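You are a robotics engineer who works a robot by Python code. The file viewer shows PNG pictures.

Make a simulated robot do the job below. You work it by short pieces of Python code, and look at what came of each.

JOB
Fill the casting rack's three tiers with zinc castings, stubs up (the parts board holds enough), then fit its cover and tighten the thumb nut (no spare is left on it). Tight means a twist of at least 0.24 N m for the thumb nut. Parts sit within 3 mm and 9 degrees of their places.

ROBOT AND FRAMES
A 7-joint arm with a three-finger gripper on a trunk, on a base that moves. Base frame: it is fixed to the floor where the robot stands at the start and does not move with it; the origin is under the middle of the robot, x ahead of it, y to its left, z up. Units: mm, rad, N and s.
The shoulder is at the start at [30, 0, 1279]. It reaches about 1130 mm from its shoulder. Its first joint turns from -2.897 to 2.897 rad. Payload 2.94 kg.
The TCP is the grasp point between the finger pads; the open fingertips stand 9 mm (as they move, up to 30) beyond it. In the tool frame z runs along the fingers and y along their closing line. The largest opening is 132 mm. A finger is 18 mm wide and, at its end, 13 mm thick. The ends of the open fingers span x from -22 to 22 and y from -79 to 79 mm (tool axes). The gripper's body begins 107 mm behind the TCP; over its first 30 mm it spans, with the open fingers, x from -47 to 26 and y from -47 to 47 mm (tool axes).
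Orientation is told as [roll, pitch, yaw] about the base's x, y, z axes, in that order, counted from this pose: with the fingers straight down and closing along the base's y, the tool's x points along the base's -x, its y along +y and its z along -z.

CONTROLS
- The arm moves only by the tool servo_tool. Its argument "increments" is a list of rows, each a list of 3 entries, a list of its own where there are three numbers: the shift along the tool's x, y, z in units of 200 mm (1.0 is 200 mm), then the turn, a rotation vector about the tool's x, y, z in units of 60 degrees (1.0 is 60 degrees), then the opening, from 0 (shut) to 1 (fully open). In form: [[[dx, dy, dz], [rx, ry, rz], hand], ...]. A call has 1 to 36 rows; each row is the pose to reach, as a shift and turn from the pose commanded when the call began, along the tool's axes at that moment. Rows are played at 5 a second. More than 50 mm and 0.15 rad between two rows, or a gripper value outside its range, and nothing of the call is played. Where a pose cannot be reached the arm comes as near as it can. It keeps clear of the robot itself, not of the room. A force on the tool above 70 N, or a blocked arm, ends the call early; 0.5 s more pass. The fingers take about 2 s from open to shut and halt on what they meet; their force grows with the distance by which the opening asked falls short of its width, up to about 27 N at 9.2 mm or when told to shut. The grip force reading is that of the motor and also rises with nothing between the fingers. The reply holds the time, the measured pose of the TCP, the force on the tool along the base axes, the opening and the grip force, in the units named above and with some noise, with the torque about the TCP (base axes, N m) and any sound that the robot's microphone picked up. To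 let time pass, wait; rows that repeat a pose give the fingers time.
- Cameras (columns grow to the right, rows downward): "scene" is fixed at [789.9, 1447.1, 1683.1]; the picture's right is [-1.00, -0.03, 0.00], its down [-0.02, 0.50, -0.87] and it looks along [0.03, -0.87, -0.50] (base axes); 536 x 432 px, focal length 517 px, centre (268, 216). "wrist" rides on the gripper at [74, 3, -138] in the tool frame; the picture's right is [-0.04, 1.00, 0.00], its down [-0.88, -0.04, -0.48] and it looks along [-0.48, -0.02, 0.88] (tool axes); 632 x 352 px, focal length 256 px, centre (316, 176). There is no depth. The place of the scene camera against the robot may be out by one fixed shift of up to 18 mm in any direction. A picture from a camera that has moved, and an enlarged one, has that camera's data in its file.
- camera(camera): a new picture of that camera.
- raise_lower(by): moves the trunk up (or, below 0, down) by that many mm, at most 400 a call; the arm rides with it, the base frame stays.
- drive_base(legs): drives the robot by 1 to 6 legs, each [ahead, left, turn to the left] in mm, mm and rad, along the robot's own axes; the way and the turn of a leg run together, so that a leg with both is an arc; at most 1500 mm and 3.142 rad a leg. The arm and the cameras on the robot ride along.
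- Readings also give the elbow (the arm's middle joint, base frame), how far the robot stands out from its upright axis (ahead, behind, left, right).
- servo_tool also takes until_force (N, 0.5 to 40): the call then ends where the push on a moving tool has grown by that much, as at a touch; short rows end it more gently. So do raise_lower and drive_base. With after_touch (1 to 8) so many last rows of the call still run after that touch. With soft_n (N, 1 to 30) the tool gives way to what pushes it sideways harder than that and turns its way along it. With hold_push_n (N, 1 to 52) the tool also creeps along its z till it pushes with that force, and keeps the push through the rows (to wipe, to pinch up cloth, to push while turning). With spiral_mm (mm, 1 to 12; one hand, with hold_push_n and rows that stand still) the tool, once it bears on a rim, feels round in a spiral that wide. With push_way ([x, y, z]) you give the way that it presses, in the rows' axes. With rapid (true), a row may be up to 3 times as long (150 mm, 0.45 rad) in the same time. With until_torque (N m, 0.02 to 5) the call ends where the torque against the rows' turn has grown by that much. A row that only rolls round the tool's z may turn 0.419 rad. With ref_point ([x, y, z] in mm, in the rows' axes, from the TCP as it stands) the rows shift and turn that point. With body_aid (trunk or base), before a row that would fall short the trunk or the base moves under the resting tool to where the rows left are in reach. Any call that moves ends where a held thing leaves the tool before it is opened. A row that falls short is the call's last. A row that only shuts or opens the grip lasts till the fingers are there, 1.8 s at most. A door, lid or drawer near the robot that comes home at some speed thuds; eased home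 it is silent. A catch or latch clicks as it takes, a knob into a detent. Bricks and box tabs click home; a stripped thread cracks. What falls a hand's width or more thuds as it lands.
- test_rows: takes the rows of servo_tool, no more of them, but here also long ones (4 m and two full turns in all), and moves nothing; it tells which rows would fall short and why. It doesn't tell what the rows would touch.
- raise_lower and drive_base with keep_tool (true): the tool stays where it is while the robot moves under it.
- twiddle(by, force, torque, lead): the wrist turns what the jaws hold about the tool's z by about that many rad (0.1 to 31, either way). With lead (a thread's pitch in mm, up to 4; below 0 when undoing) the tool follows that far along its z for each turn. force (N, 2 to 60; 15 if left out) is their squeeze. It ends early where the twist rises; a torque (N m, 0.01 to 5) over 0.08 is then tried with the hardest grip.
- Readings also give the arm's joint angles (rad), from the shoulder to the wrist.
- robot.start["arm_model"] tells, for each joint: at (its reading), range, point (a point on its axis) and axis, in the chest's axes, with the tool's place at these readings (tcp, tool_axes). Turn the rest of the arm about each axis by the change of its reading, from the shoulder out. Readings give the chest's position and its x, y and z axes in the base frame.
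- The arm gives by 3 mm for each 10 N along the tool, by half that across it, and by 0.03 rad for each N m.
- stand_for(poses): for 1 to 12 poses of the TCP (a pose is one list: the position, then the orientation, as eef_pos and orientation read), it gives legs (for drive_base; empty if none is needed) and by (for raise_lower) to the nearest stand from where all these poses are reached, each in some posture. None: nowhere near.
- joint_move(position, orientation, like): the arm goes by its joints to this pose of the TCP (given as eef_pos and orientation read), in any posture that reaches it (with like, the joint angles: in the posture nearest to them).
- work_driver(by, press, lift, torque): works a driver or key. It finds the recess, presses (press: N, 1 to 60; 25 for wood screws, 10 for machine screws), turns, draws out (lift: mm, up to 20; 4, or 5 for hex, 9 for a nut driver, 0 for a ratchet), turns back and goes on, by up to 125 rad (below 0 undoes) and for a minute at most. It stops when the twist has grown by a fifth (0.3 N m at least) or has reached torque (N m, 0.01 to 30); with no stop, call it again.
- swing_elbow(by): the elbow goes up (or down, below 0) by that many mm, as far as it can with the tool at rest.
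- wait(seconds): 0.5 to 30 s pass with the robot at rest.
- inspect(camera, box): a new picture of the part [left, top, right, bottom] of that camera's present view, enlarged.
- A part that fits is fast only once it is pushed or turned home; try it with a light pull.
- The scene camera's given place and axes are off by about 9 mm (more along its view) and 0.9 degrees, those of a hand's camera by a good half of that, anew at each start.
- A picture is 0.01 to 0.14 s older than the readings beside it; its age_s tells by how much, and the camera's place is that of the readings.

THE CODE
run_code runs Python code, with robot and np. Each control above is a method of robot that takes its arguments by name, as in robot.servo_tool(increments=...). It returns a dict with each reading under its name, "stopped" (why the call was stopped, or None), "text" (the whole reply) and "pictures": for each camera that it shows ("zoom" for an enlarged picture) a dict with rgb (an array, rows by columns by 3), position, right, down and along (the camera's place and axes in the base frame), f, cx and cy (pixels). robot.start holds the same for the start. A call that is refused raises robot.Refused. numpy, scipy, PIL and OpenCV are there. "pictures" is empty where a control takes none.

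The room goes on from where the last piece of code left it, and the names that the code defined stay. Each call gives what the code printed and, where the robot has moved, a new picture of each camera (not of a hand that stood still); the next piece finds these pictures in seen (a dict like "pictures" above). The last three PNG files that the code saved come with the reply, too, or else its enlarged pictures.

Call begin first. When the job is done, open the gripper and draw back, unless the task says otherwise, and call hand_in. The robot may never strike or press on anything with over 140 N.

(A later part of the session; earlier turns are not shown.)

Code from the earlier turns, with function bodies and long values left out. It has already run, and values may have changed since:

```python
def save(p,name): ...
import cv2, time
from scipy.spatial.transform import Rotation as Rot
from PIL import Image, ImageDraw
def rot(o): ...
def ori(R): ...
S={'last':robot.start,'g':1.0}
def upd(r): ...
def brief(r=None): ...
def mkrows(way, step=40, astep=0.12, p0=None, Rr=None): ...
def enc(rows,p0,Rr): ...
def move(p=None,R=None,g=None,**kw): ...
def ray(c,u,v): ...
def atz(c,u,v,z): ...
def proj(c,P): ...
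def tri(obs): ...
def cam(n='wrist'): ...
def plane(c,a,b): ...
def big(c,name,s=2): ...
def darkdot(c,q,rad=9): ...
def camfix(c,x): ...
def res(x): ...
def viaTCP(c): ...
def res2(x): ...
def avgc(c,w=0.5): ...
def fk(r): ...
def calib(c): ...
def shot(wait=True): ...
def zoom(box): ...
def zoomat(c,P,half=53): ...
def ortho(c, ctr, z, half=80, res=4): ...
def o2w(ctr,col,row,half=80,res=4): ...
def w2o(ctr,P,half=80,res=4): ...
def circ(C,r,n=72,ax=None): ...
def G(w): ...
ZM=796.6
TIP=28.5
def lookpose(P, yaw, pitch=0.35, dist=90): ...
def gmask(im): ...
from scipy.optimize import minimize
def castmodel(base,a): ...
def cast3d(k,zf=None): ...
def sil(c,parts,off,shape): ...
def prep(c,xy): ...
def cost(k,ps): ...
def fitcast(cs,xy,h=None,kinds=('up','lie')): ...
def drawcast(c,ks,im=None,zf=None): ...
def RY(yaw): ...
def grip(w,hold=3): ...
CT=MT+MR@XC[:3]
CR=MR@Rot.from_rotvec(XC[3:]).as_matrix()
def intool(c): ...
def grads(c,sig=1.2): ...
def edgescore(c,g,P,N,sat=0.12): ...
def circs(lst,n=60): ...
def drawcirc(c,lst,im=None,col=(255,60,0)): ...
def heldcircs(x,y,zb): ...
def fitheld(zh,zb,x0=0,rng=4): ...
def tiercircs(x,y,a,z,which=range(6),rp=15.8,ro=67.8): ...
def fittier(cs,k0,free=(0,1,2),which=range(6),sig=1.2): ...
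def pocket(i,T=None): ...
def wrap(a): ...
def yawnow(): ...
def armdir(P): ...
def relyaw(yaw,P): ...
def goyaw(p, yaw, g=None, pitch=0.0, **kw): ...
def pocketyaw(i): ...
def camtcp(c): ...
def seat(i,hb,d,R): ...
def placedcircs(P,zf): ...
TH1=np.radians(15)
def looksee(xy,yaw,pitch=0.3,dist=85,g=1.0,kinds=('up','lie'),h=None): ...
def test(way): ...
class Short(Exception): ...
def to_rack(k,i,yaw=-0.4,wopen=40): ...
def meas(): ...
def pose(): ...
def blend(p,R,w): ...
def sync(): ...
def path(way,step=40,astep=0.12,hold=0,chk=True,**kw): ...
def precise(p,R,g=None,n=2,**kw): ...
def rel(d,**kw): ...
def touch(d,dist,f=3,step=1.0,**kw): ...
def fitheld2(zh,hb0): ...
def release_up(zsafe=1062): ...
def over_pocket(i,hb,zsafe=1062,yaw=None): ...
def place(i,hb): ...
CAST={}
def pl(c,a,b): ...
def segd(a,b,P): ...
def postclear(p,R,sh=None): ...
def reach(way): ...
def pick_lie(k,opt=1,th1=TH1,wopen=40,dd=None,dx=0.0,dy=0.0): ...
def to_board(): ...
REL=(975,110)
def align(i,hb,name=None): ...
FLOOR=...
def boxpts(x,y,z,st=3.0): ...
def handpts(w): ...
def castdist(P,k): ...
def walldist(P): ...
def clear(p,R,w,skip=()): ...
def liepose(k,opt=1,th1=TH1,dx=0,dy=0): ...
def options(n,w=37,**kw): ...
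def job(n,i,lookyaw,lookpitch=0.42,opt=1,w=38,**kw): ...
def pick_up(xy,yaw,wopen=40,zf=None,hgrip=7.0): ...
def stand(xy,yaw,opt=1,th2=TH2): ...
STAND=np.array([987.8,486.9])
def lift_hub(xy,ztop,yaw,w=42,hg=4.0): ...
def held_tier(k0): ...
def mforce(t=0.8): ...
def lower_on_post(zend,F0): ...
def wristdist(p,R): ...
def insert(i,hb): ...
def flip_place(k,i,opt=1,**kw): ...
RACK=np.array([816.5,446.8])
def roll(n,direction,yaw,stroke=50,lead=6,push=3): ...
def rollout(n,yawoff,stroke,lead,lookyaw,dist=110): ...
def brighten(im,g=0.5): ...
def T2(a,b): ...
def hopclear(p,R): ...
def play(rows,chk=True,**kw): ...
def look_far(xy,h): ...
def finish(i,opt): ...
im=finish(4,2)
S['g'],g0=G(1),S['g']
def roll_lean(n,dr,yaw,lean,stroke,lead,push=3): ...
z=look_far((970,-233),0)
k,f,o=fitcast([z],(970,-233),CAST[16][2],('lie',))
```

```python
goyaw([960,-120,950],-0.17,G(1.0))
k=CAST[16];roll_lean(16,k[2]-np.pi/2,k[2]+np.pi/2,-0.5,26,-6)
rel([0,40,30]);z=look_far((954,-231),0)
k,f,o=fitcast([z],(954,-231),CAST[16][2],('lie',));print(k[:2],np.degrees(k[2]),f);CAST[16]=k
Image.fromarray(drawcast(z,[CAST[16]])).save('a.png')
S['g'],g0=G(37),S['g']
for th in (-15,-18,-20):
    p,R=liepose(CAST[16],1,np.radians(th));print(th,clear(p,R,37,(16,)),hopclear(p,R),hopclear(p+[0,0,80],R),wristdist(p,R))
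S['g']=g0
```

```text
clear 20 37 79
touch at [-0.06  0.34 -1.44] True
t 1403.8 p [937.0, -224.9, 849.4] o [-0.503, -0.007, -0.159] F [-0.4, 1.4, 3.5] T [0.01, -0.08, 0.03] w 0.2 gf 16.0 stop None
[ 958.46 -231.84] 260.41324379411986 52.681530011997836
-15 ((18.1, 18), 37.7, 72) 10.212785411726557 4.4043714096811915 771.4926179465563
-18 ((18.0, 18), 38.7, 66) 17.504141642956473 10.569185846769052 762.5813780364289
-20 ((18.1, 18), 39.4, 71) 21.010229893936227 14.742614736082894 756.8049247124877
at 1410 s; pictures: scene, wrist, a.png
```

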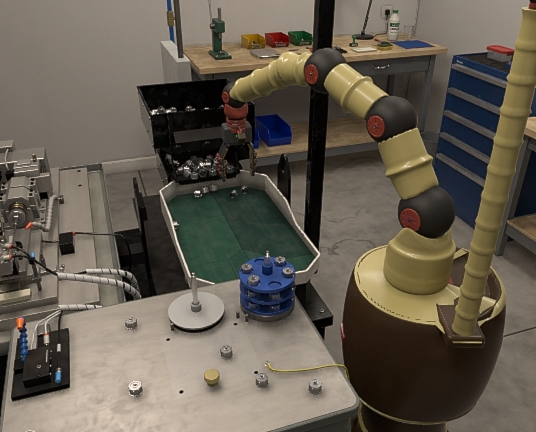

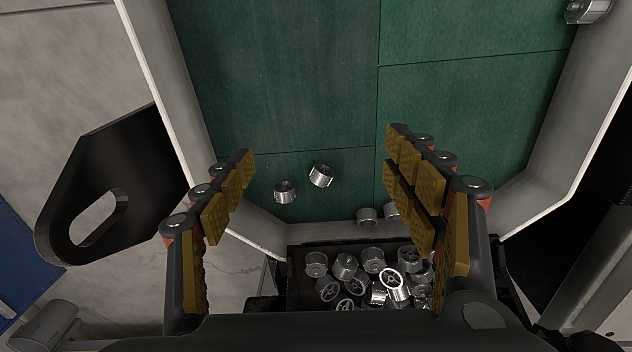

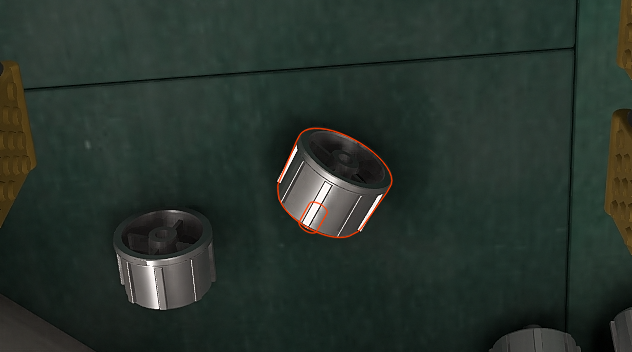

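```python
def liepose(k,opt=1,th1=TH1,dx=0,dy=0):
    yaw=k[2] if opt==1 else k[2]+np.pi;pit=th1 if opt==1 else -th1
    dd=(13.9-1.0-(22+dx*np.sign(pit))*abs(np.sin(th1)))/np.cos(th1)
    R=rot([0,pit,yaw]);return np.array([k[0],k[1],ZM+13.9])-R@np.array([dx,dy,TIP-dd]),R
def grab_lie(t,R,w,back):
    move(t+back*80,R,G(w));move(t+back*33,R,hold=1)
    r=move(t+back*3,R,step=5,until_force=4)
    if r['stopped']: brief();raise Short('touch on way down')
    r=move(t-[0,0,1.3],R,step=1.1,until_force=3)
    if not r['stopped']: rel([0,0,0.3])
    zg=pose()[0][2];print('at pick err',pose()[0]-t,bool(r['stopped']))
    r=grip(19);brief()
    rel(back*25,step=10);r=rel(back*55)
    if not 25.5<r['grip_width']<29.5: brief(); raise Short('width')
    return zg
def lay_down(xy,yaw,pit,zg):
    goyaw([xy[0],xy[1],zg+70],yaw,None,pit);R=rot([0,pit,yaw])
    move([xy[0],xy[1],zg+9],R,step=20)
    r=touch([0,0,-1],13,2.5,step=1.2);print('laid',pose()[0][2]-zg,bool(r['stopped']))
    grip(42,hold=2);rel([0,0,30],step=12);rel([0,0,40])
k=CAST.pop(16);th=np.radians(-18);t,R=liepose(k,1,th)
goyaw([960,-150,930],k[2],G(38),th)
zg=grab_lie(t,R,38,-R[:,2])
rel([10,110,0])
lay_down((930,60),0.3,th,zg)
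k,f,z=looksee((937,62),0.3,0.45);Image.fromarray(drawcast(z,[k])).save('a.png');CAST[16]=k
```

```text
at pick err [ 0.09 -0.02 -1.07] False
t 1418.2 p [960.5, -225.5, 829.3] o [-0.001, -0.314, -1.739] F [0.0, -0.5, 0.5] T [-0.01, 0.02, -0.01] w 27.6 gf 21.1 stop None
laid -0.22964484307124167 True
fit [937.63  60.11   0.31] 34 [34, 75, 102, 113, 113, 114, 115, 118, 118]
at 1436 s; pictures: scene, wrist, a.png
```

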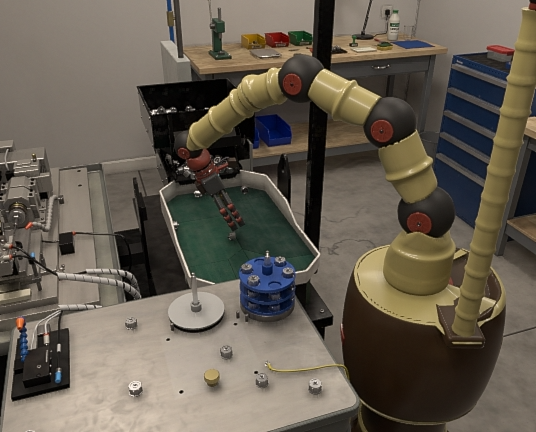

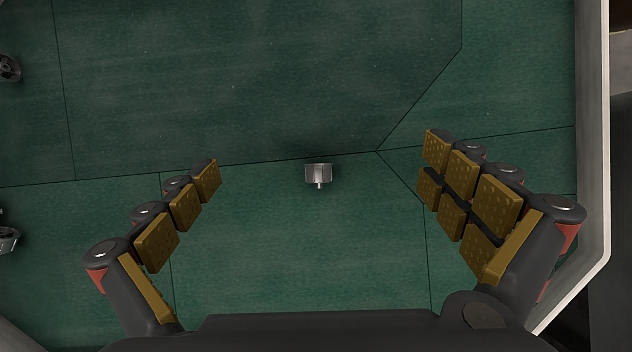

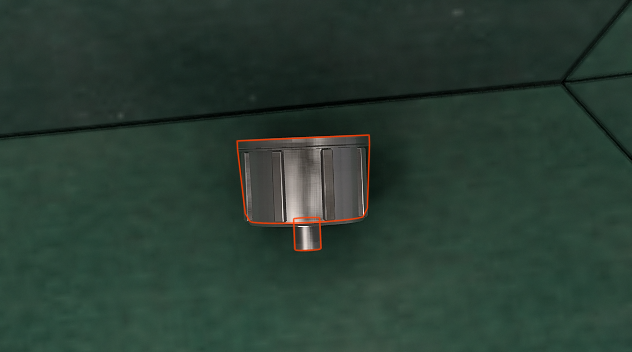

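```python
k=CAST.pop(16);pick_lie(k,1,wopen=40);im=finish(5,1);Image.fromarray(im).save('a.png')
u=np.array([np.cos(np.radians(110.75)),np.sin(np.radians(110.75))]);a=np.array([1157.4,-32.5])
for j in (9,10,11,0): FLOOR[j]=a+u*((FLOOR[j]-a)@u)
S['g'],g0=G(37),S['g']
for th in (6,10):
    for dx in (9,10,11,12):
        p,R=liepose(CAST[22],1,np.radians(th),dx);print(th,dx,clear(p,R,37,(22,)),round(hopclear(p,R)),round(wristdist(p,R)),'dd',round(TIP-(R.T@(np.array([*CAST[22][:2],ZM+13.9])-p))[2],1))
S['g']=g0
```

```text
at pick err [ 0.01 -0.09 -1.02] False
release err [ 0.11 -0.08 -0.79] w 27.1 True [0.791, -0.194, 1.48, 1.255, 1.522, 0.579, -2.224]
fit [962.5  109.29] 22 [22, 77, 78, 79, 80, 80, 81, 81, 86]
held [ 1.25  0.   35.45] [ 1.45  0.06 35.19] score 0.8 w 27.1
tier [815.23 447.36 947.85] 0.75 delta [-1.18 -0.19 -5.37]
tier [816.03 446.15 947.42] 0.74 delta [ 0.45 -0.07 -5.5 ]
tier [816.04 447.75 948.02] 0.73 delta [0.49 0.48 3.17]
seated, in tool [ 0.66  0.2  -3.17]
6 9 ((170.5, 19), -1.0, 182) 32 780 dd 9.7
6 10 ((170.1, 19), -0.0, 182) 33 780 dd 9.6
6 11 ((169.7, 19), 1.0, 181) 33 779 dd 9.5
6 12 ((169.3, 19), 2.0, 181) 34 778 dd 9.4
10 9 ((170.1, 19), -0.4, 173) 43 767 dd 7.6
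10 10 ((169.7, 19), 0.6, 173) 44 766 dd 7.5
10 11 ((169.3, 19), 1.6, 172) 44 766 dd 7.3
10 12 ((168.9, 19), 2.6, 172) 45 765 dd 7.1
at 1483 s; pictures: scene, wrist, a.png
```

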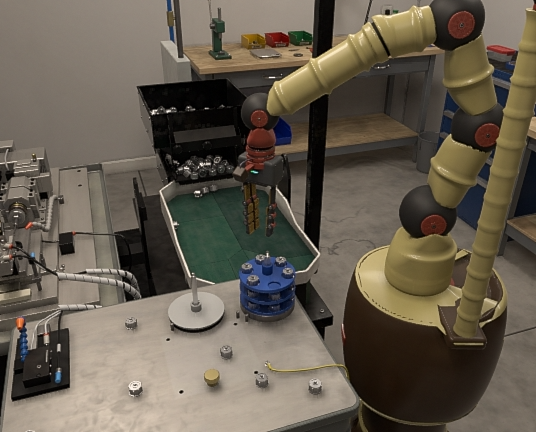

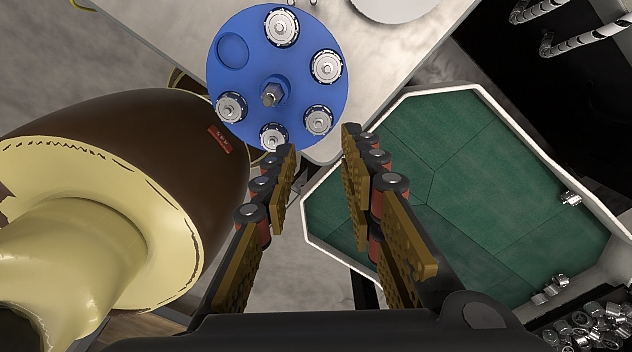

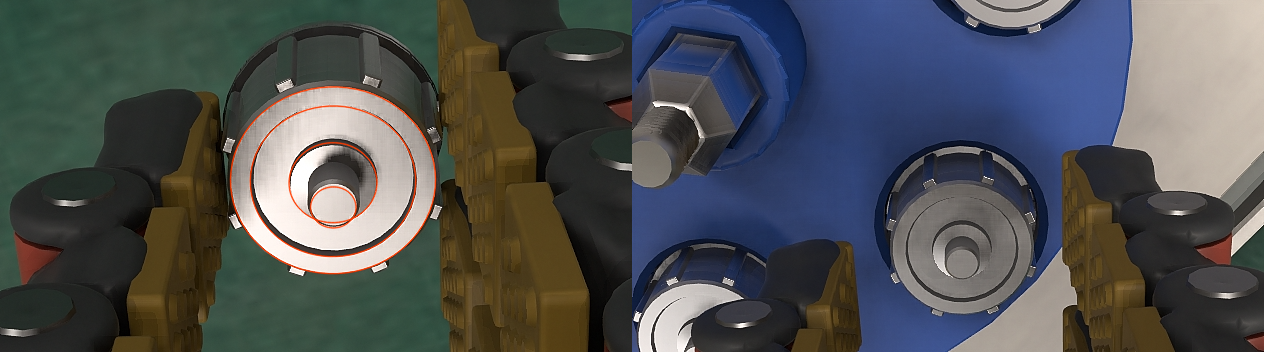

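```python
goyaw([900,230,1062],yawnow(),G(38));k=CAST[22];th=np.radians(10);t,R=liepose(k,1,th,11.2);back=-R[:,2]
goyaw([1050,0,950],k[2],G(38),th)
move(t+back*85,R);move(t+back*33,R,hold=1)
z0=zoom([246,90,386,168])
r=move(t+back*3,R,step=3,until_force=3.5);brief();print(pose()[0]-t)
z=zoom([263,110,369,169])
p,Rm=camtcp(z);print('casting in tool by camera pose',Rm.T@(np.array([*k[:2],ZM+13.9])-p))
Image.fromarray(np.vstack([drawcast(z0,[k]),drawcast(z,[k])])).save('a.png')
```

```text
t 1492.8 p [1119.5, -9.6, 832.8] o [-0.003, 0.175, -2.891] F [-0.2, 0.2, -0.9] T [0.01, 0.01, 0.04] w 37.9 gf 0.0 stop None
[-0.53 -0.53  3.04]
casting in tool by camera pose [11.24  0.34 23.83]
at 1493 s; pictures: scene, wrist, a.png
```

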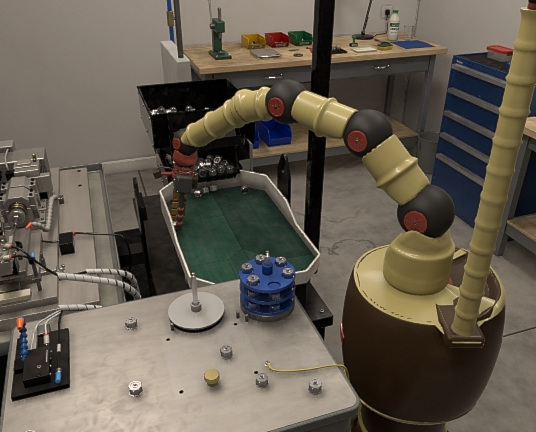

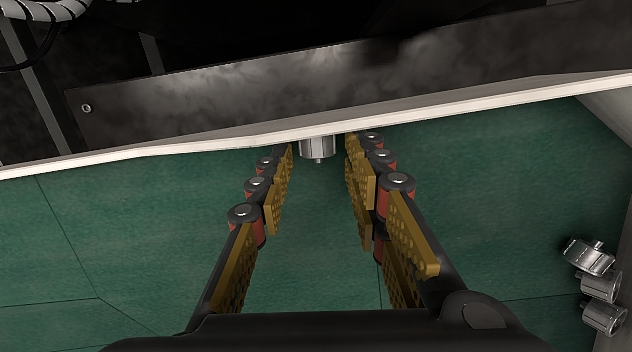

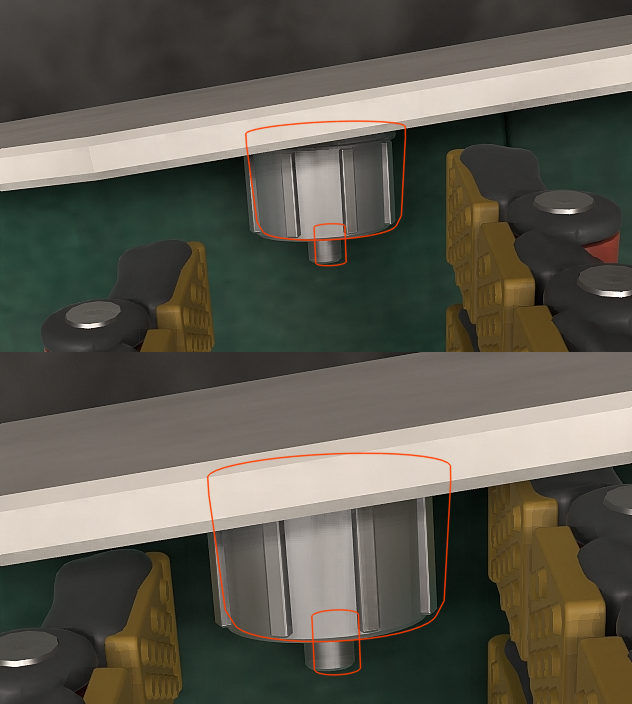

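```python
r=move(t-[0,0,0.5],R,step=1.0,until_force=3);brief();zg=pose()[0][2]
r=grip(21.5);brief()
inw=np.array([np.cos(k[2]),np.sin(k[2]),0])
r=rel(inw*8+[0,0,3],step=3,until_force=6);r=rel(inw*35+[0,0,3],step=6);brief()
z=zoom([263,110,369,169]);save(z,'a.png')
```

```text
t 1493.9 p [1119.7, -8.1, 827.9] o [-0.003, 0.174, -2.891] F [0.0, 0.4, -0.4] T [0.01, 0.0, 0.02] w 37.9 gf 0.0 stop None
t 1495.5 p [1120.3, -8.4, 828.1] o [0.006, 0.174, -2.89] F [0.2, -0.3, -0.9] T [0.02, 0.0, -0.01] w 27.1 gf 14.2 stop None
t 1498.1 p [1077.1, -18.2, 835.2] o [0.006, 0.174, -2.89] F [-0.7, 0.8, -0.5] T [0.0, 0.02, 0.0] w 27.1 gf 14.8 stop None
at 1498 s; pictures: scene, wrist, a.png
```

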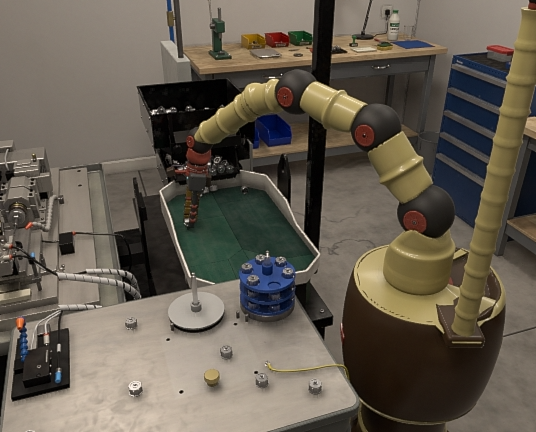

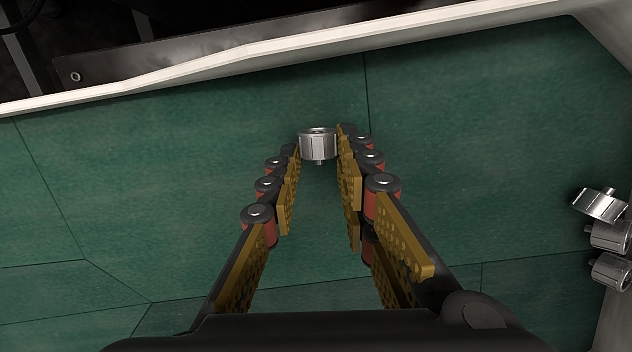

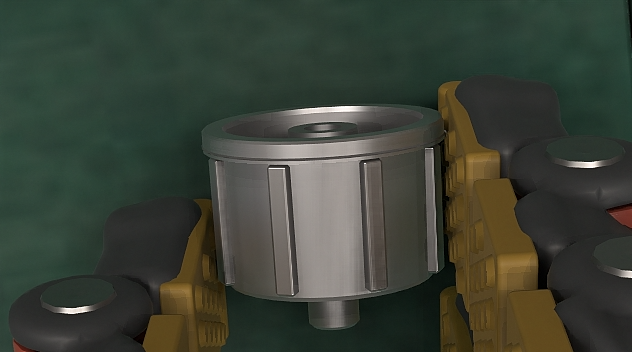

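```python
del CAST[22]
rel([-30,10,60],step=20)
stand(REL,0.1,1,np.radians(48))
k2,f,z=looksee((REL[0]-19,REL[1]-2),0.1);Image.fromarray(drawcast(z,[k2])).save('look.png')
assert len(k2)==2 and f<55
im=to_rack(k2,2,0.1);Image.fromarray(im).save('a.png')
p,R=lookpose([*RACK,955],0.0,0.49,135);goyaw(p,0.0,1.0,0.49);c=shot();z=zoomat(c,[*RACK,955],115);save(z,'b.png')
```

```text
release err [-0.06  0.22  0.2 ] w 27.1 True [0.812, -0.192, 1.457, 1.3, 1.613, 0.627, -2.327]
fit [956.69 109.29] 21 [21, 77, 79, 80, 80, 80, 81, 82, 86]
held [ 1.25  0.25 35.26] [ 1.22  0.09 35.21] score 0.8 w 27.4
tier [816.85 445.76 947.36] 0.71 delta [-0.31 -0.53 -6.35]
tier [817.49 446.52 947.89] 0.7 delta [ 0.55  0.09 -6.19]
tier [817.17 446.23 947.42] 0.73 delta [ 0.19 -0.48  3.65]
seated, in tool [-0.33 -0.4  -3.65]
at 1544 s; pictures: scene, wrist, look.png, a.png, b.png
```

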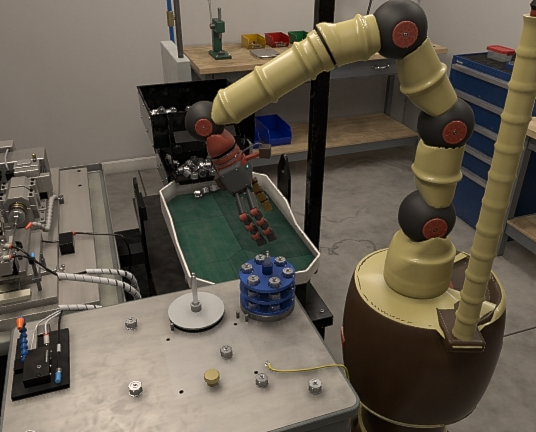

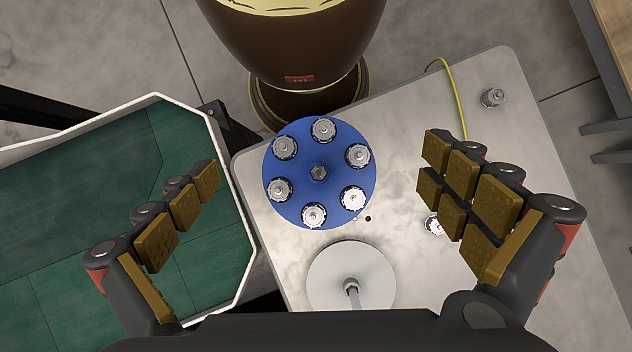

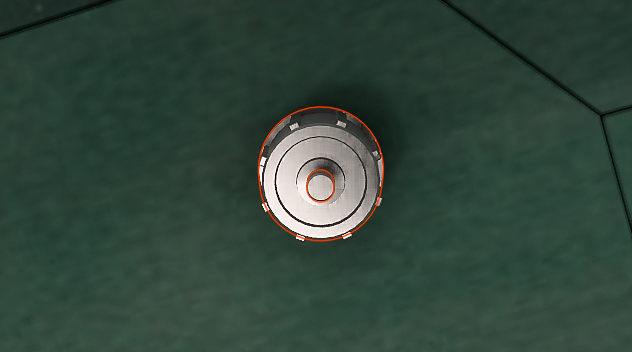

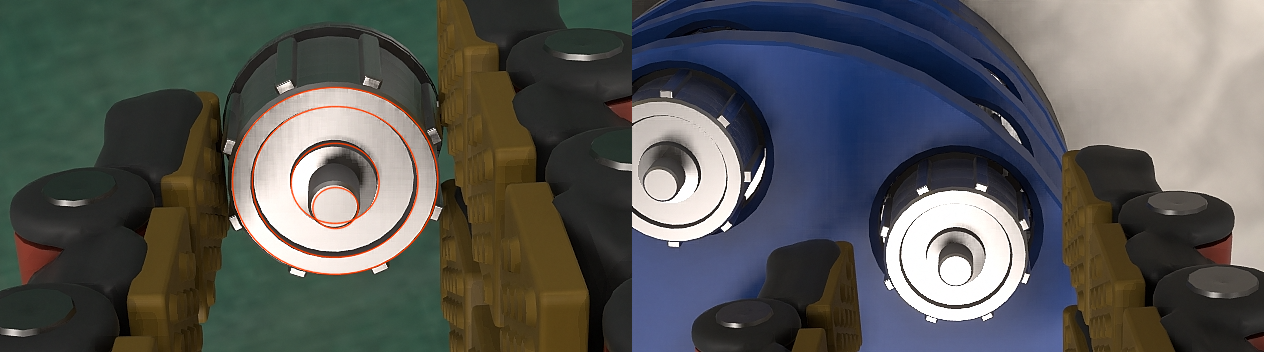

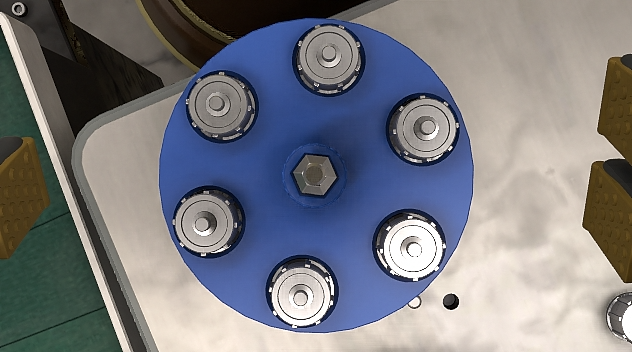

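```python
cv_=[]
P=np.array([*STAND,880.])
for yaw,pit,dist in [(0.3,0.49,170),(0.3,0.05,170),(-1.3,0.05,170)]:
    p,R=lookpose(P,yaw,pit,dist);p[2]=max(p[2],1040);goyaw(p,yaw,1.0,pit);c=shot();cv_.append((c,zoomat(c,P,115),zoomat(c,P,53)))
Image.fromarray(np.vstack([np.hstack([a['rgb'],b['rgb']]) for c,a,b in cv_])).save('a.png')
z=robot.inspect(camera='scene',box=[150,258,240,340])['pictures']['zoom'];save(z,'b.png')
```

```text
at 1553 s; pictures: scene, wrist, a.png, b.png
```

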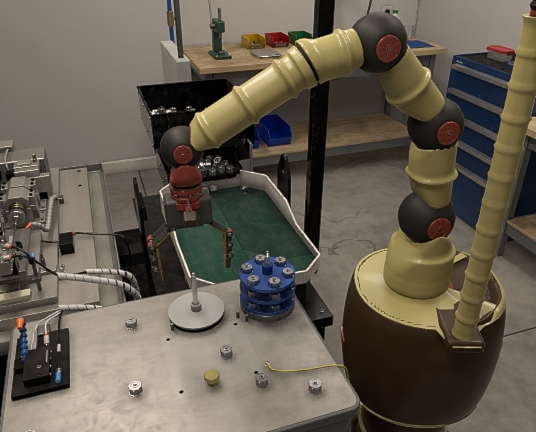

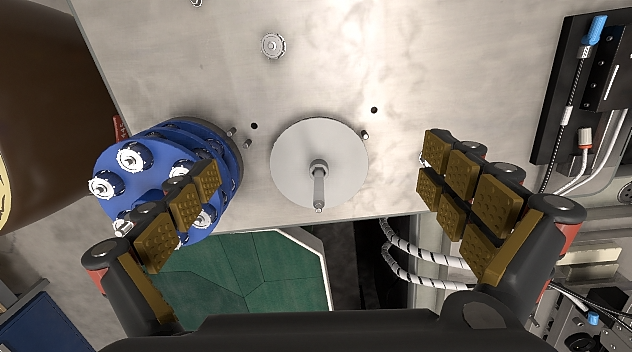

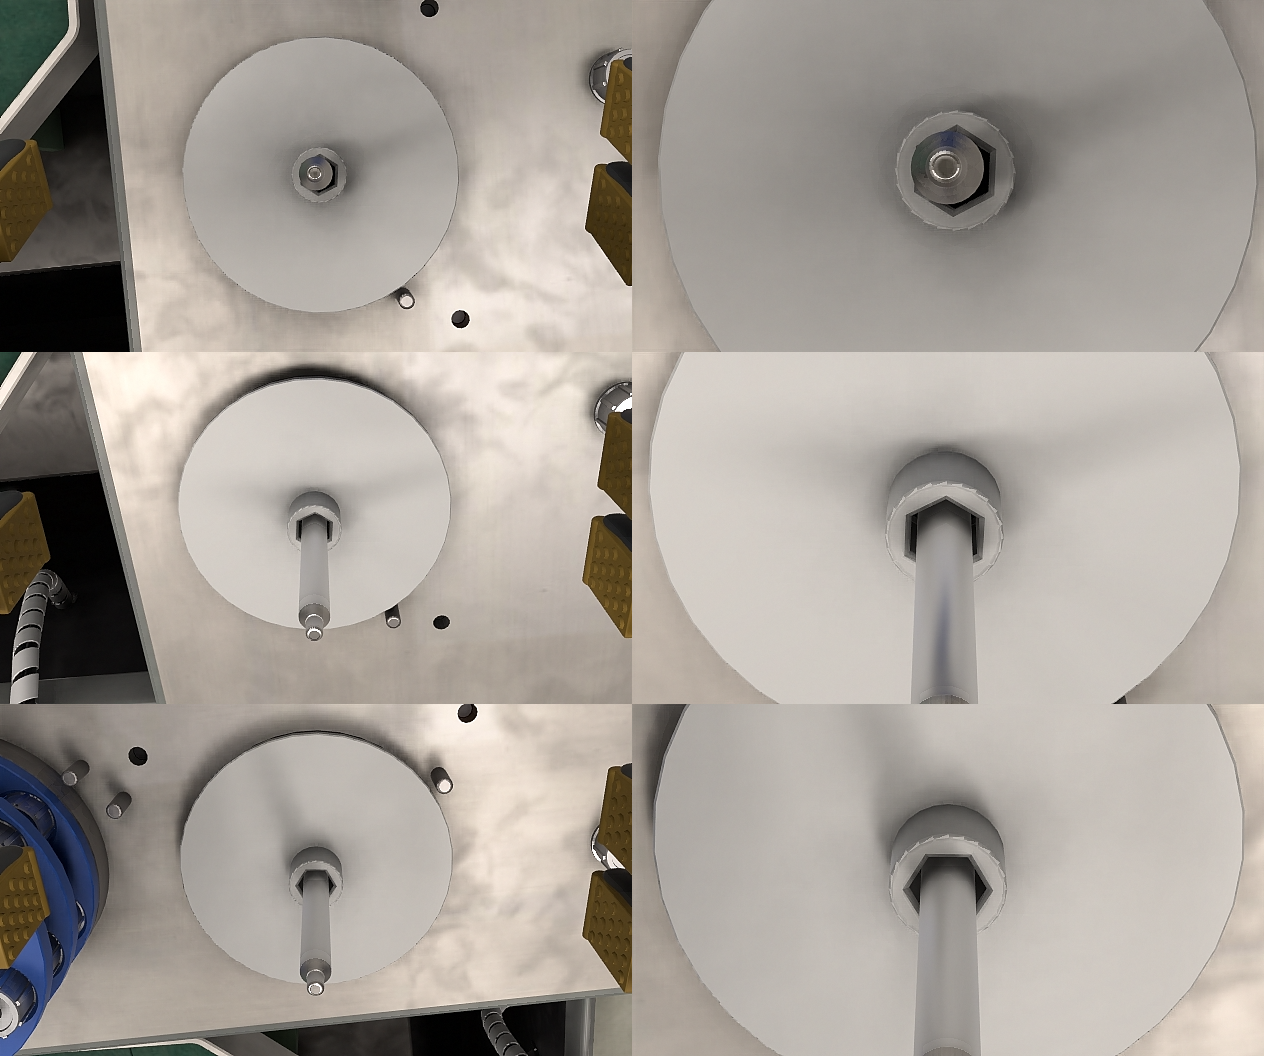

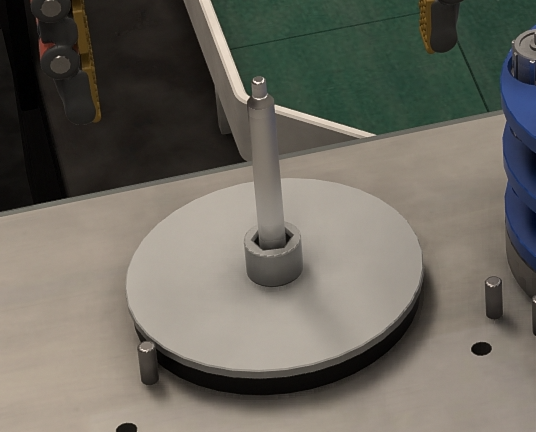

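```python
def fitcircle(cs,k0,free=(0,1,2,3),sig=1.0,n=120):
    gs=[grads(c,sig) for c in cs];k0=np.array(k0,float);free=list(free)
    def full(x): k=k0.copy();k[free]+=x;return k
    f=lambda x:-np.mean([edgescore(c,g,*circs([(full(x)[:3],full(x)[3])],n)) for c,g in zip(cs,gs)])
    best=None
    for dz in (-3,0,3):
        x=np.zeros(len(free))
        if 2 in free: x[free.index(2)]=dz
        r=minimize(f,x,method='Nelder-Mead',options=dict(initial_simplex=x+0.7*np.vstack([np.zeros(len(x)),np.eye(len(x))]),xatol=.01,fatol=1e-5))
        if best is None or r.fun<best.fun: best=r
    return full(best.x),-best.fun
print('rim',fitcircle([a for c,a,b in cv_],[*STAND,868,67.8]))
b0_,b1_,b2_=[b for c,a,b in cv_]
print('hub top',tri([(b0_,955.5-632,171),(b1_,945-632,534-352),(b2_,948.5-632,889-704)]))
print('vertex',tri([(b0_,958-632,123),(b1_,946-632,495-352),(b2_,902-632,890-704)]))
Image.fromarray(np.hstack([ortho(b,STAND,884,16,14) for b in (b0_,b1_,b2_)])).save('a.png')
```

```text
rim (array([987.09, 486.97, 866.41,  67.41]), np.float64(0.7286292442212908))
hub top (array([987.13, 486.89, 884.38]), [1.0, 0.7, 0.9])
vertex (array([977.27, 484.76, 885.68]), [1.2, 0.8, 0.8])
at 1553 s; pictures: a.png
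```

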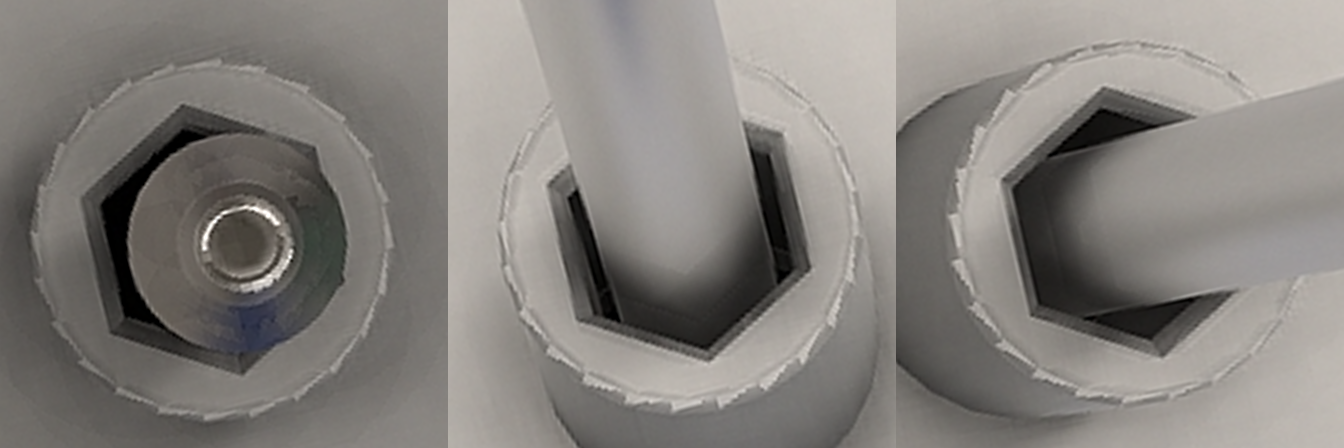

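```python
lift_hub([987.4,486.9],866.6,0.0,hg=3.0)
r=touch([0,0,1],122,8,step=5);brief()
if r['stopped']: raise Short('stuck')
move([987.4,486.9,1075],RY(0))
c=shot();z=zoom([146,40,486,229]);zh=zoom([263,130,369,189])
def flipcam(z):
    F=np.diag([-1.,1,-1]);cf=dict(z);cf['position']=F@CT;cf['right'],cf['down'],cf['along']=(F@CR).T;return cf
kc,s=fitcircle([flipcam(z)],[0,0,-31.5,67.6],free=(0,1,2));print(kc,s)
Image.fromarray(np.hstack([drawcirc(flipcam(z),[(kc[:3],kc[3])]),cv2.resize(ortho(flipcam(zh),[0,0],kc[2]+18,16,11),(352,352))])).save('a.png')
```

```text
t 1561.3 p [987.3, 486.8, 898.7] o [0.0, -0.001, 0.001] F [-0.1, -0.2, 0.0] T [0.02, -0.02, -0.01] w 41.5 gf 0.1 stop None
t 1563.1 p [987.5, 486.0, 900.1] o [-0.001, 0.0, 0.0] F [-1.2, 0.5, 0.0] T [0.0, -0.06, 0.04] w 24.6 gf 26.9 stop None
t 1564.3 p [987.3, 486.4, 906.9] o [-0.001, -0.001, 0.0] F [-0.3, 0.6, -0.6] T [-0.02, 0.03, 0.02] w 24.6 gf 26.7 stop None
t 1569.7 p [985.9, 486.8, 1029.7] o [-0.001, -0.001, 0.0] F [-0.2, -0.3, -1.9] T [0.0, -0.03, -0.05] w 24.6 gf 27.0 stop None
[ -0.74   0.14 -33.11  67.6 ] 0.7279341445203885
at 1571 s; pictures: scene, wrist, a.png
```

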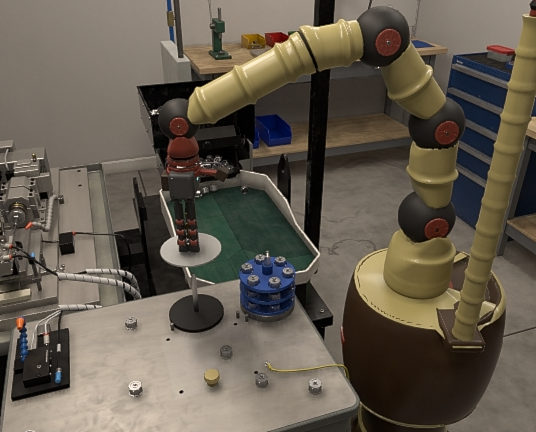

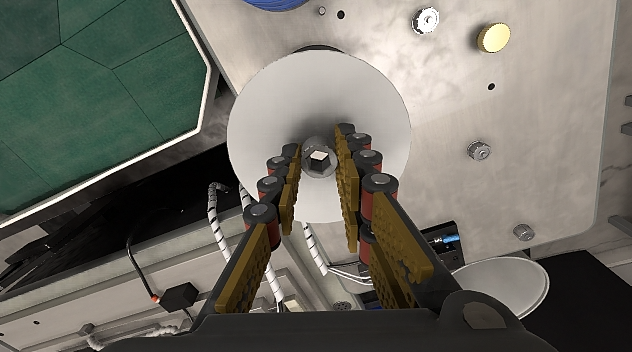

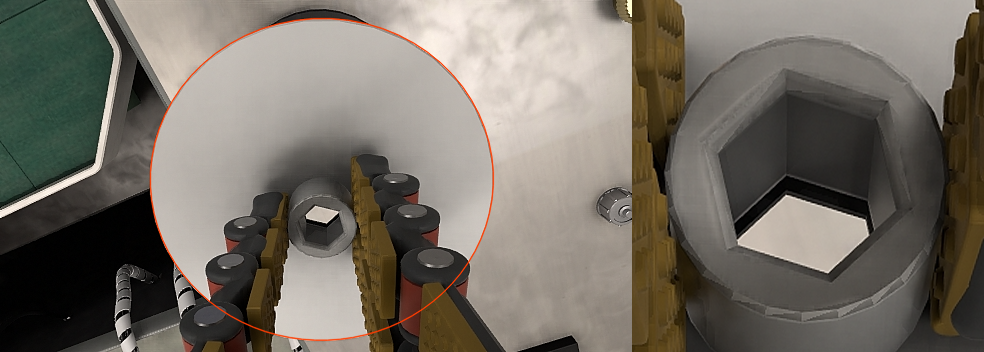

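```python
yaw=np.radians(8.9);Rz=Rot.from_euler('z',yaw).as_matrix()[:2,:2];txy=np.array([816.2,446.9])-Rz@np.array([-0.4,0.1])
move([*txy,1075],RY(yaw),step=25);move([*txy,1052],RY(yaw),hold=1);brief()
F0=mforce();print('F0',F0)
r=touch([0,0,-1],33,5,step=1.1);brief();print(mforce()-F0,pose()[0])
if not r['stopped']: lower_on_post(1010.5,F0)
z=zoom([263,130,369,189]);save(z,'a.png')
```

```text
t 1574.1 p [816.9, 446.0, 1051.2] o [-0.001, -0.001, 0.151] F [-0.2, -0.3, -0.5] T [0.02, -0.03, -0.01] w 24.6 gf 26.4 stop None
F0 [-0.29 -0.35 -1.1 ]
t 1581.2 p [817.1, 446.8, 1018.5] o [-0.001, 0.001, 0.151] F [-1.0, 0.6, -1.2] T [0.01, -0.01, -0.01] w 24.6 gf 26.8 stop None
[-0.35  0.58  0.01] [ 816.79  446.69 1018.72]
z 1018.7 F [-0.3   0.37 -0.27]
z 1015.5 F [ 0.22  0.08 -0.16]
t 1586.3 p [816.9, 447.3, 1010.9] o [-0.001, -0.001, 0.151] F [-0.6, 0.5, -1.0] T [0.01, 0.01, -0.01] w 24.6 gf 26.7 stop stopped in row 10: the force on the tool changed by as much as was asked; the commanded pose now lies on the row's line, as far along as the tool got
[ 816.77  446.73 1010.9 ]
at 1586 s; pictures: scene, wrist, a.png
```

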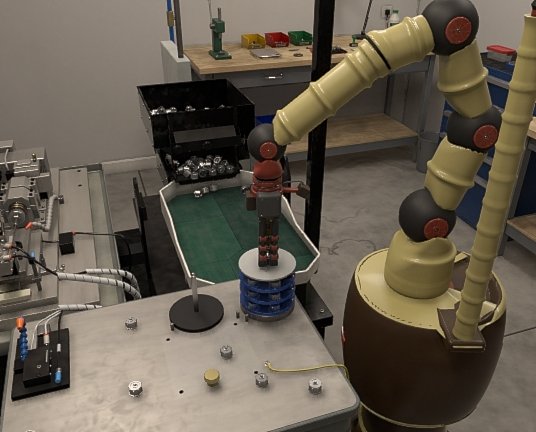

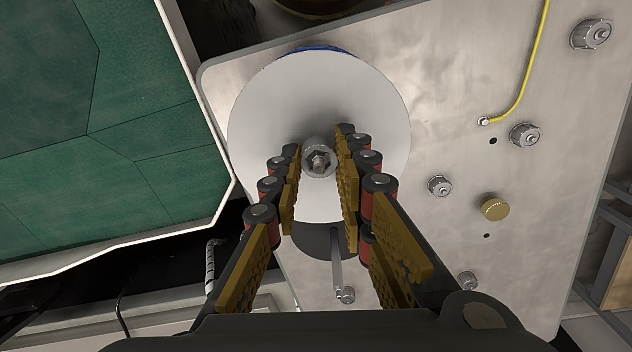

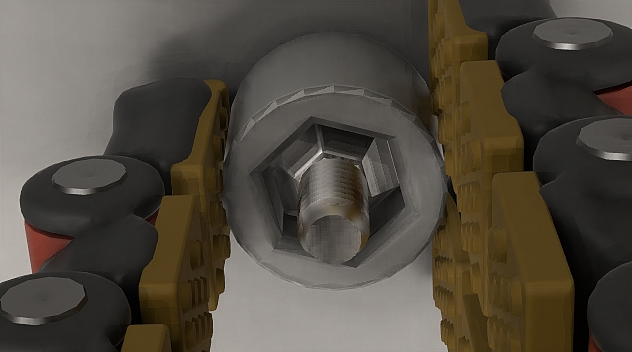

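```python
grip(42,hold=2);p,R=pose();move([p[0],p[1],1075],R,step=25)
goyaw([880,600,1075],-1.9,1.0)
R=rot([0,-0.8,-1.9]);reach([([870,590,1075],R),([862,570,1010],R)])
move([870,590,1075],R);move([862,570,1010],R);c=shot();za=zoomat(c,[816.4,446.8,998],30);zb=zoomat(c,[816.4,446.8,935],150)
print(c['position'],za['f'],np.linalg.norm(c['position']-[816.4,446.8,998]))
def vortho(c,ctr,z0,z1,half,res):
    d=np.array([ctr[0],ctr[1],0])-c['position']*[1,1,0];d/=np.linalg.norm(d);s=np.array([d[1],-d[0],0])
    a=(np.arange(int(2*half*res))+0.5)/res-half;zz=z1-(np.arange(int((z1-z0)*res))+0.5)/res
    P=np.array([ctr[0],ctr[1],0])+a[None,:,None]*s+zz[:,None,None]*np.array([0,0,1.]);uv=proj(c,P).astype(np.float32)-0.5
    return cv2.remap(c['rgb'],uv[...,0],uv[...,1],cv2.INTER_CUBIC)
Image.fromarray(vortho(za,[816.4,446.8],985,1010,18,24)).save('a.png');big(zb,'b.png',2)
```

```text
[ 914.22  716.45 1054.44] 2698.2 292.3435193300178
at 1597 s; pictures: scene, wrist, a.png, b.png
```

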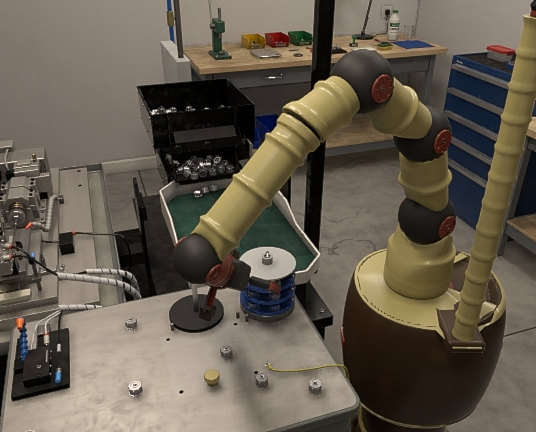

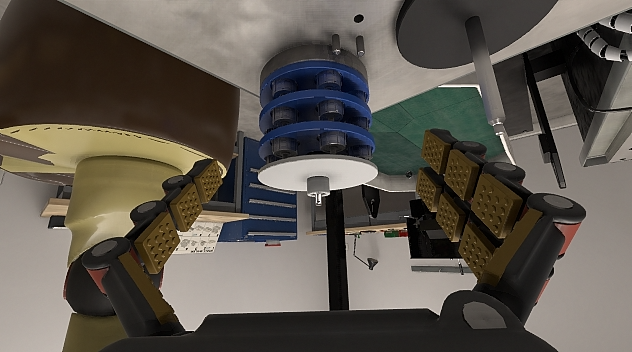

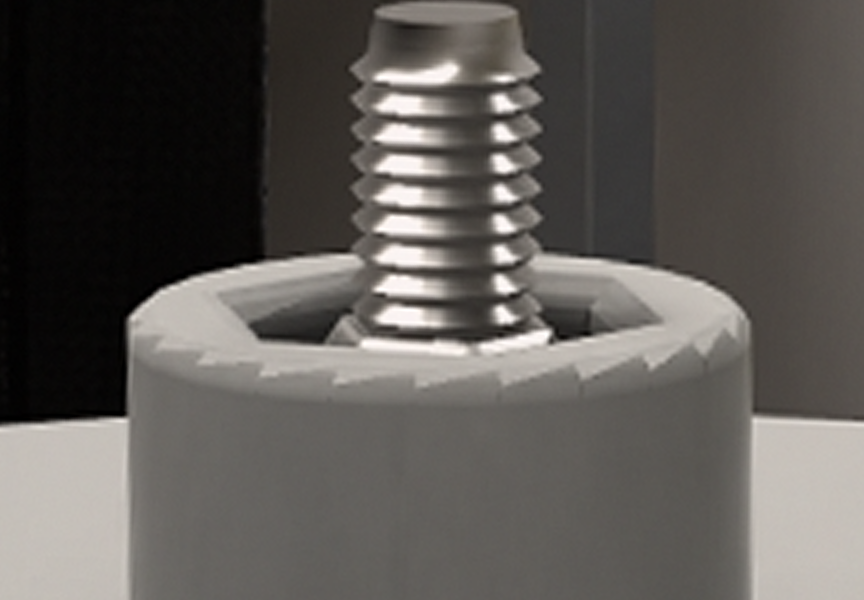

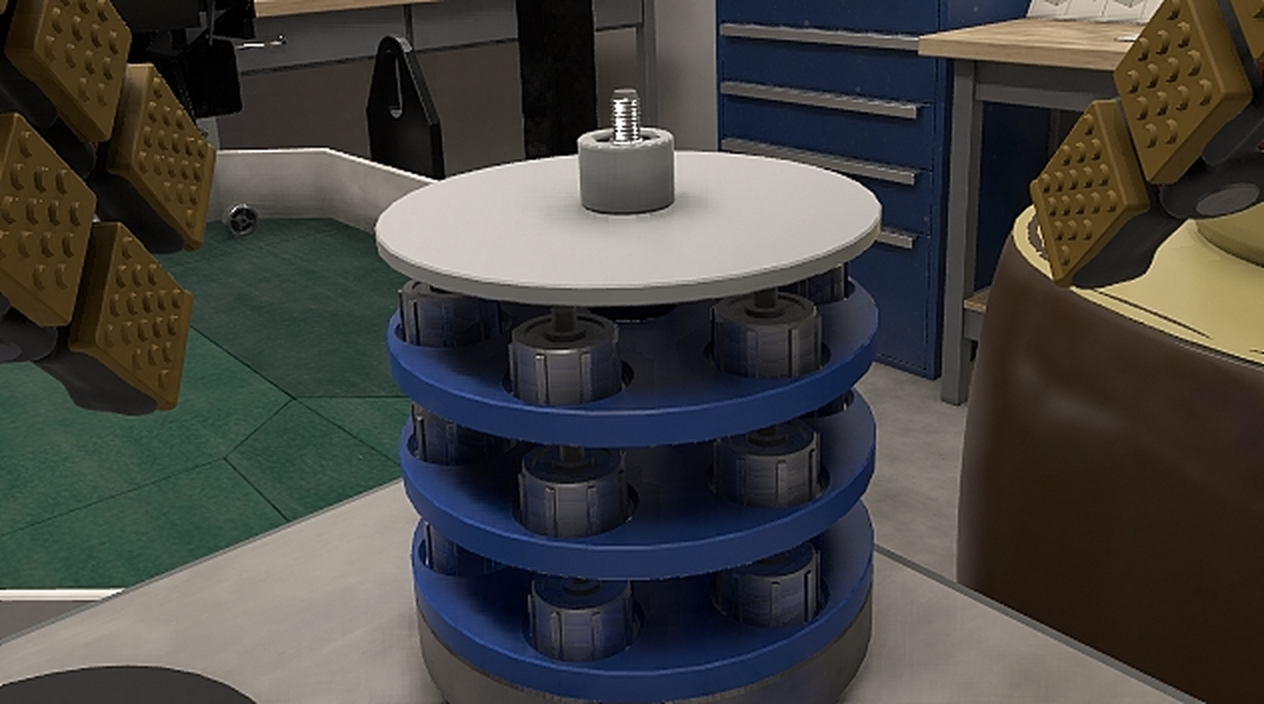

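```python
move([870,590,1075],R);move([880,600,1075],RY(-1.9))
P=np.array([926,701,874.7]);nz=[]
for yaw,pit,dist in [(-0.6,0.1,110),(1.0,0.1,110)]:
    p,R=lookpose(P,yaw,pit,dist);goyaw(p+[0,0,60],yaw,1.0,pit);move(p,R);c=shot();nz.append(zoomat(c,P,53))
for z in nz: print(fitcircle([z],[*P,15.2],free=(0,1,3),sig=3.0))
kn,s=fitcircle(nz,[*P,15.2],sig=3.0);print(kn,s)
Image.fromarray(np.vstack([drawcirc(z,[(kn[:3],kn[3])]) for z in nz])).save('a.png')
```

```text
(array([924.77, 701.94, 874.7 ,  14.95]), np.float64(0.7675859623685201))
(array([924.43, 700.13, 874.7 ,  14.67]), np.float64(0.8449522830396125))
[924.98 700.88 872.58  14.78] 0.8500534257924057
at 1609 s; pictures: scene, wrist, a.png
```

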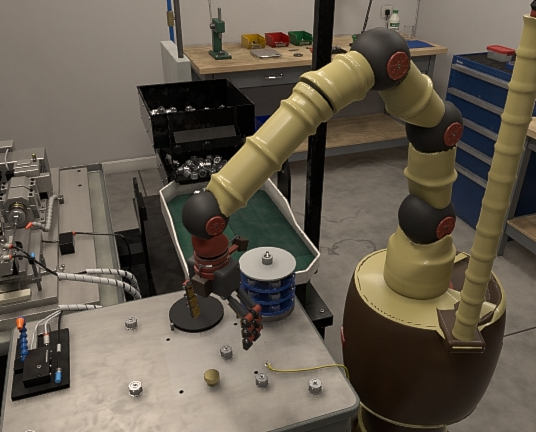

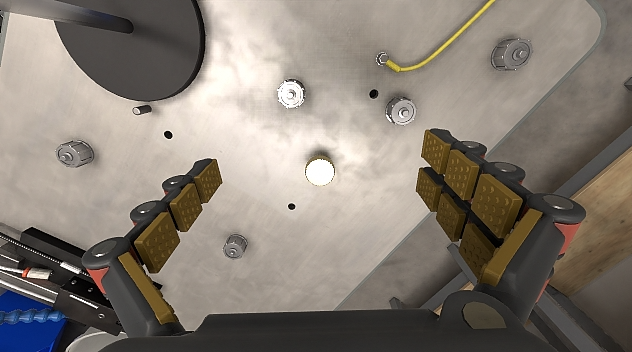

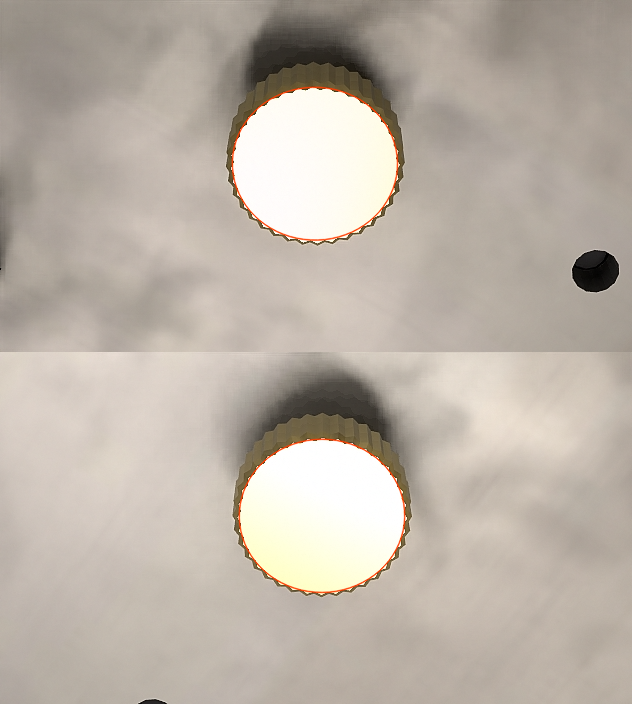

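```python
goyaw([924.9,700.9,950],0.3,G(44));move([924.9,700.9,915],RY(0.3),hold=1)
r=move([924.9,700.9,889],RY(0.3),step=6,until_force=4);brief()
r=grip(20);brief();zn=pose()[0][2]
rel([0,0,20],step=8);rel([0,0,40])
zh=zoom([263,130,369,189]);cf=flipcam(zh)
ztop=874.3-zn
kn2,s=fitcircle([cf],[0,0,ztop,15.0],free=(0,1,3),sig=4.0);print(kn2,s)
Image.fromarray(np.hstack([drawcirc(cf,[(kn2[:3],kn2[3])]),cv2.resize(ortho(cf,[0,0],ztop,20,10),(352,352))])).save('a.png')
```

```text
t 1614.0 p [924.6, 702.4, 888.0] o [-0.002, -0.002, 0.299] F [0.0, 0.2, -0.2] T [-0.03, 0.0, -0.01] w 43.9 gf 0.1 stop None
t 1615.8 p [924.5, 702.4, 888.2] o [-0.004, 0.001, 0.301] F [-0.3, 0.2, -0.2] T [0.02, 0.01, 0.01] w 30.7 gf 27.6 stop None
[ -0.29  -0.15 -14.42  14.98] 0.6618653989779202
at 1618 s; pictures: scene, wrist, a.png
```

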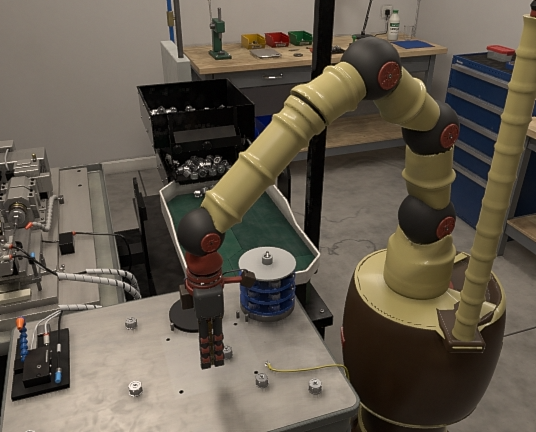

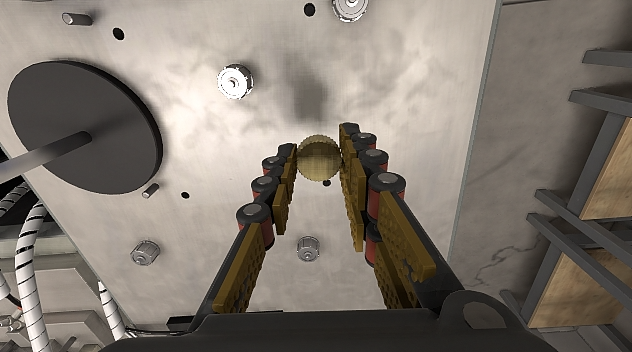

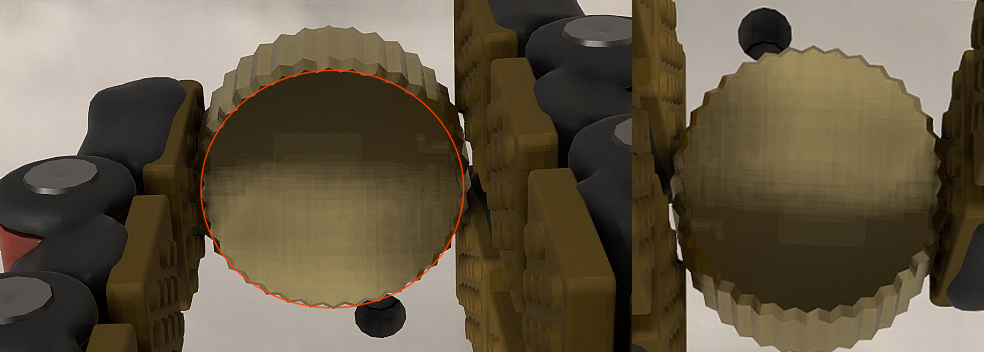

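```python
p,_=pose();move([p[0],p[1],1085],RY(0.3))
goyaw([816.4,446.8,1085],2.75);move([816.4,446.8,1055],RY(2.75),step=10,hold=1);print(S['last']['joint angles'])
nb=np.array([0.1,-0.1,38.2])
def align_cover():
    z=zoom([166,45,466,212]);k,s=fitcircle([z],[816.4,446.8,978,67.6],free=(0,1,2));pc,Rc=camtcp(z)
    d=k[:3]-(pc+Rc@nb);print('cover',k[:3],round(s,2),'delta',d);return d,z,k
for j in range(4):
    d,z,k=align_cover()
    if np.hypot(*d[:2])<0.45: break
    rel([d[0],d[1],0],hold=1)
Image.fromarray(drawcirc(z,[(k[:3],k[3])])).save('a.png')
F0=mforce()
r=touch([0,0,-1],16,4,step=0.7);brief();print(mforce()-F0)
d,z,k=align_cover()
```

```text
[-0.089, -0.353, 0.517, 1.983, 0.005, 0.993, -2.656]
cover [816.16 446.52 978.5 ] 0.76 delta [  0.58  -0.17 -37.51]
cover [816.35 446.4  978.6 ] 0.75 delta [  0.62  -0.17 -37.56]
cover [816.52 446.52 977.93] 0.77 delta [ -0.43  -0.18 -37.95]
cover [816.91 446.8  977.52] 0.76 delta [  0.28  -0.12 -37.64]
t 1631.9 p [817.4, 447.2, 1047.1] o [-0.001, -0.003, 2.748] F [0.0, 0.5, -1.8] T [-0.07, 0.0, 0.01] w 30.7 gf 27.2 stop stopped in row 13: the force on the tool changed by as much as was asked; the commanded pose now lies on the row's line, as far along as the tool got
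[-0.03  0.1   0.27]
cover [817.38 446.52 976.72] 0.77 delta [ -0.31  -0.2  -31.33]
at 1633 s; pictures: scene, wrist, a.png
```

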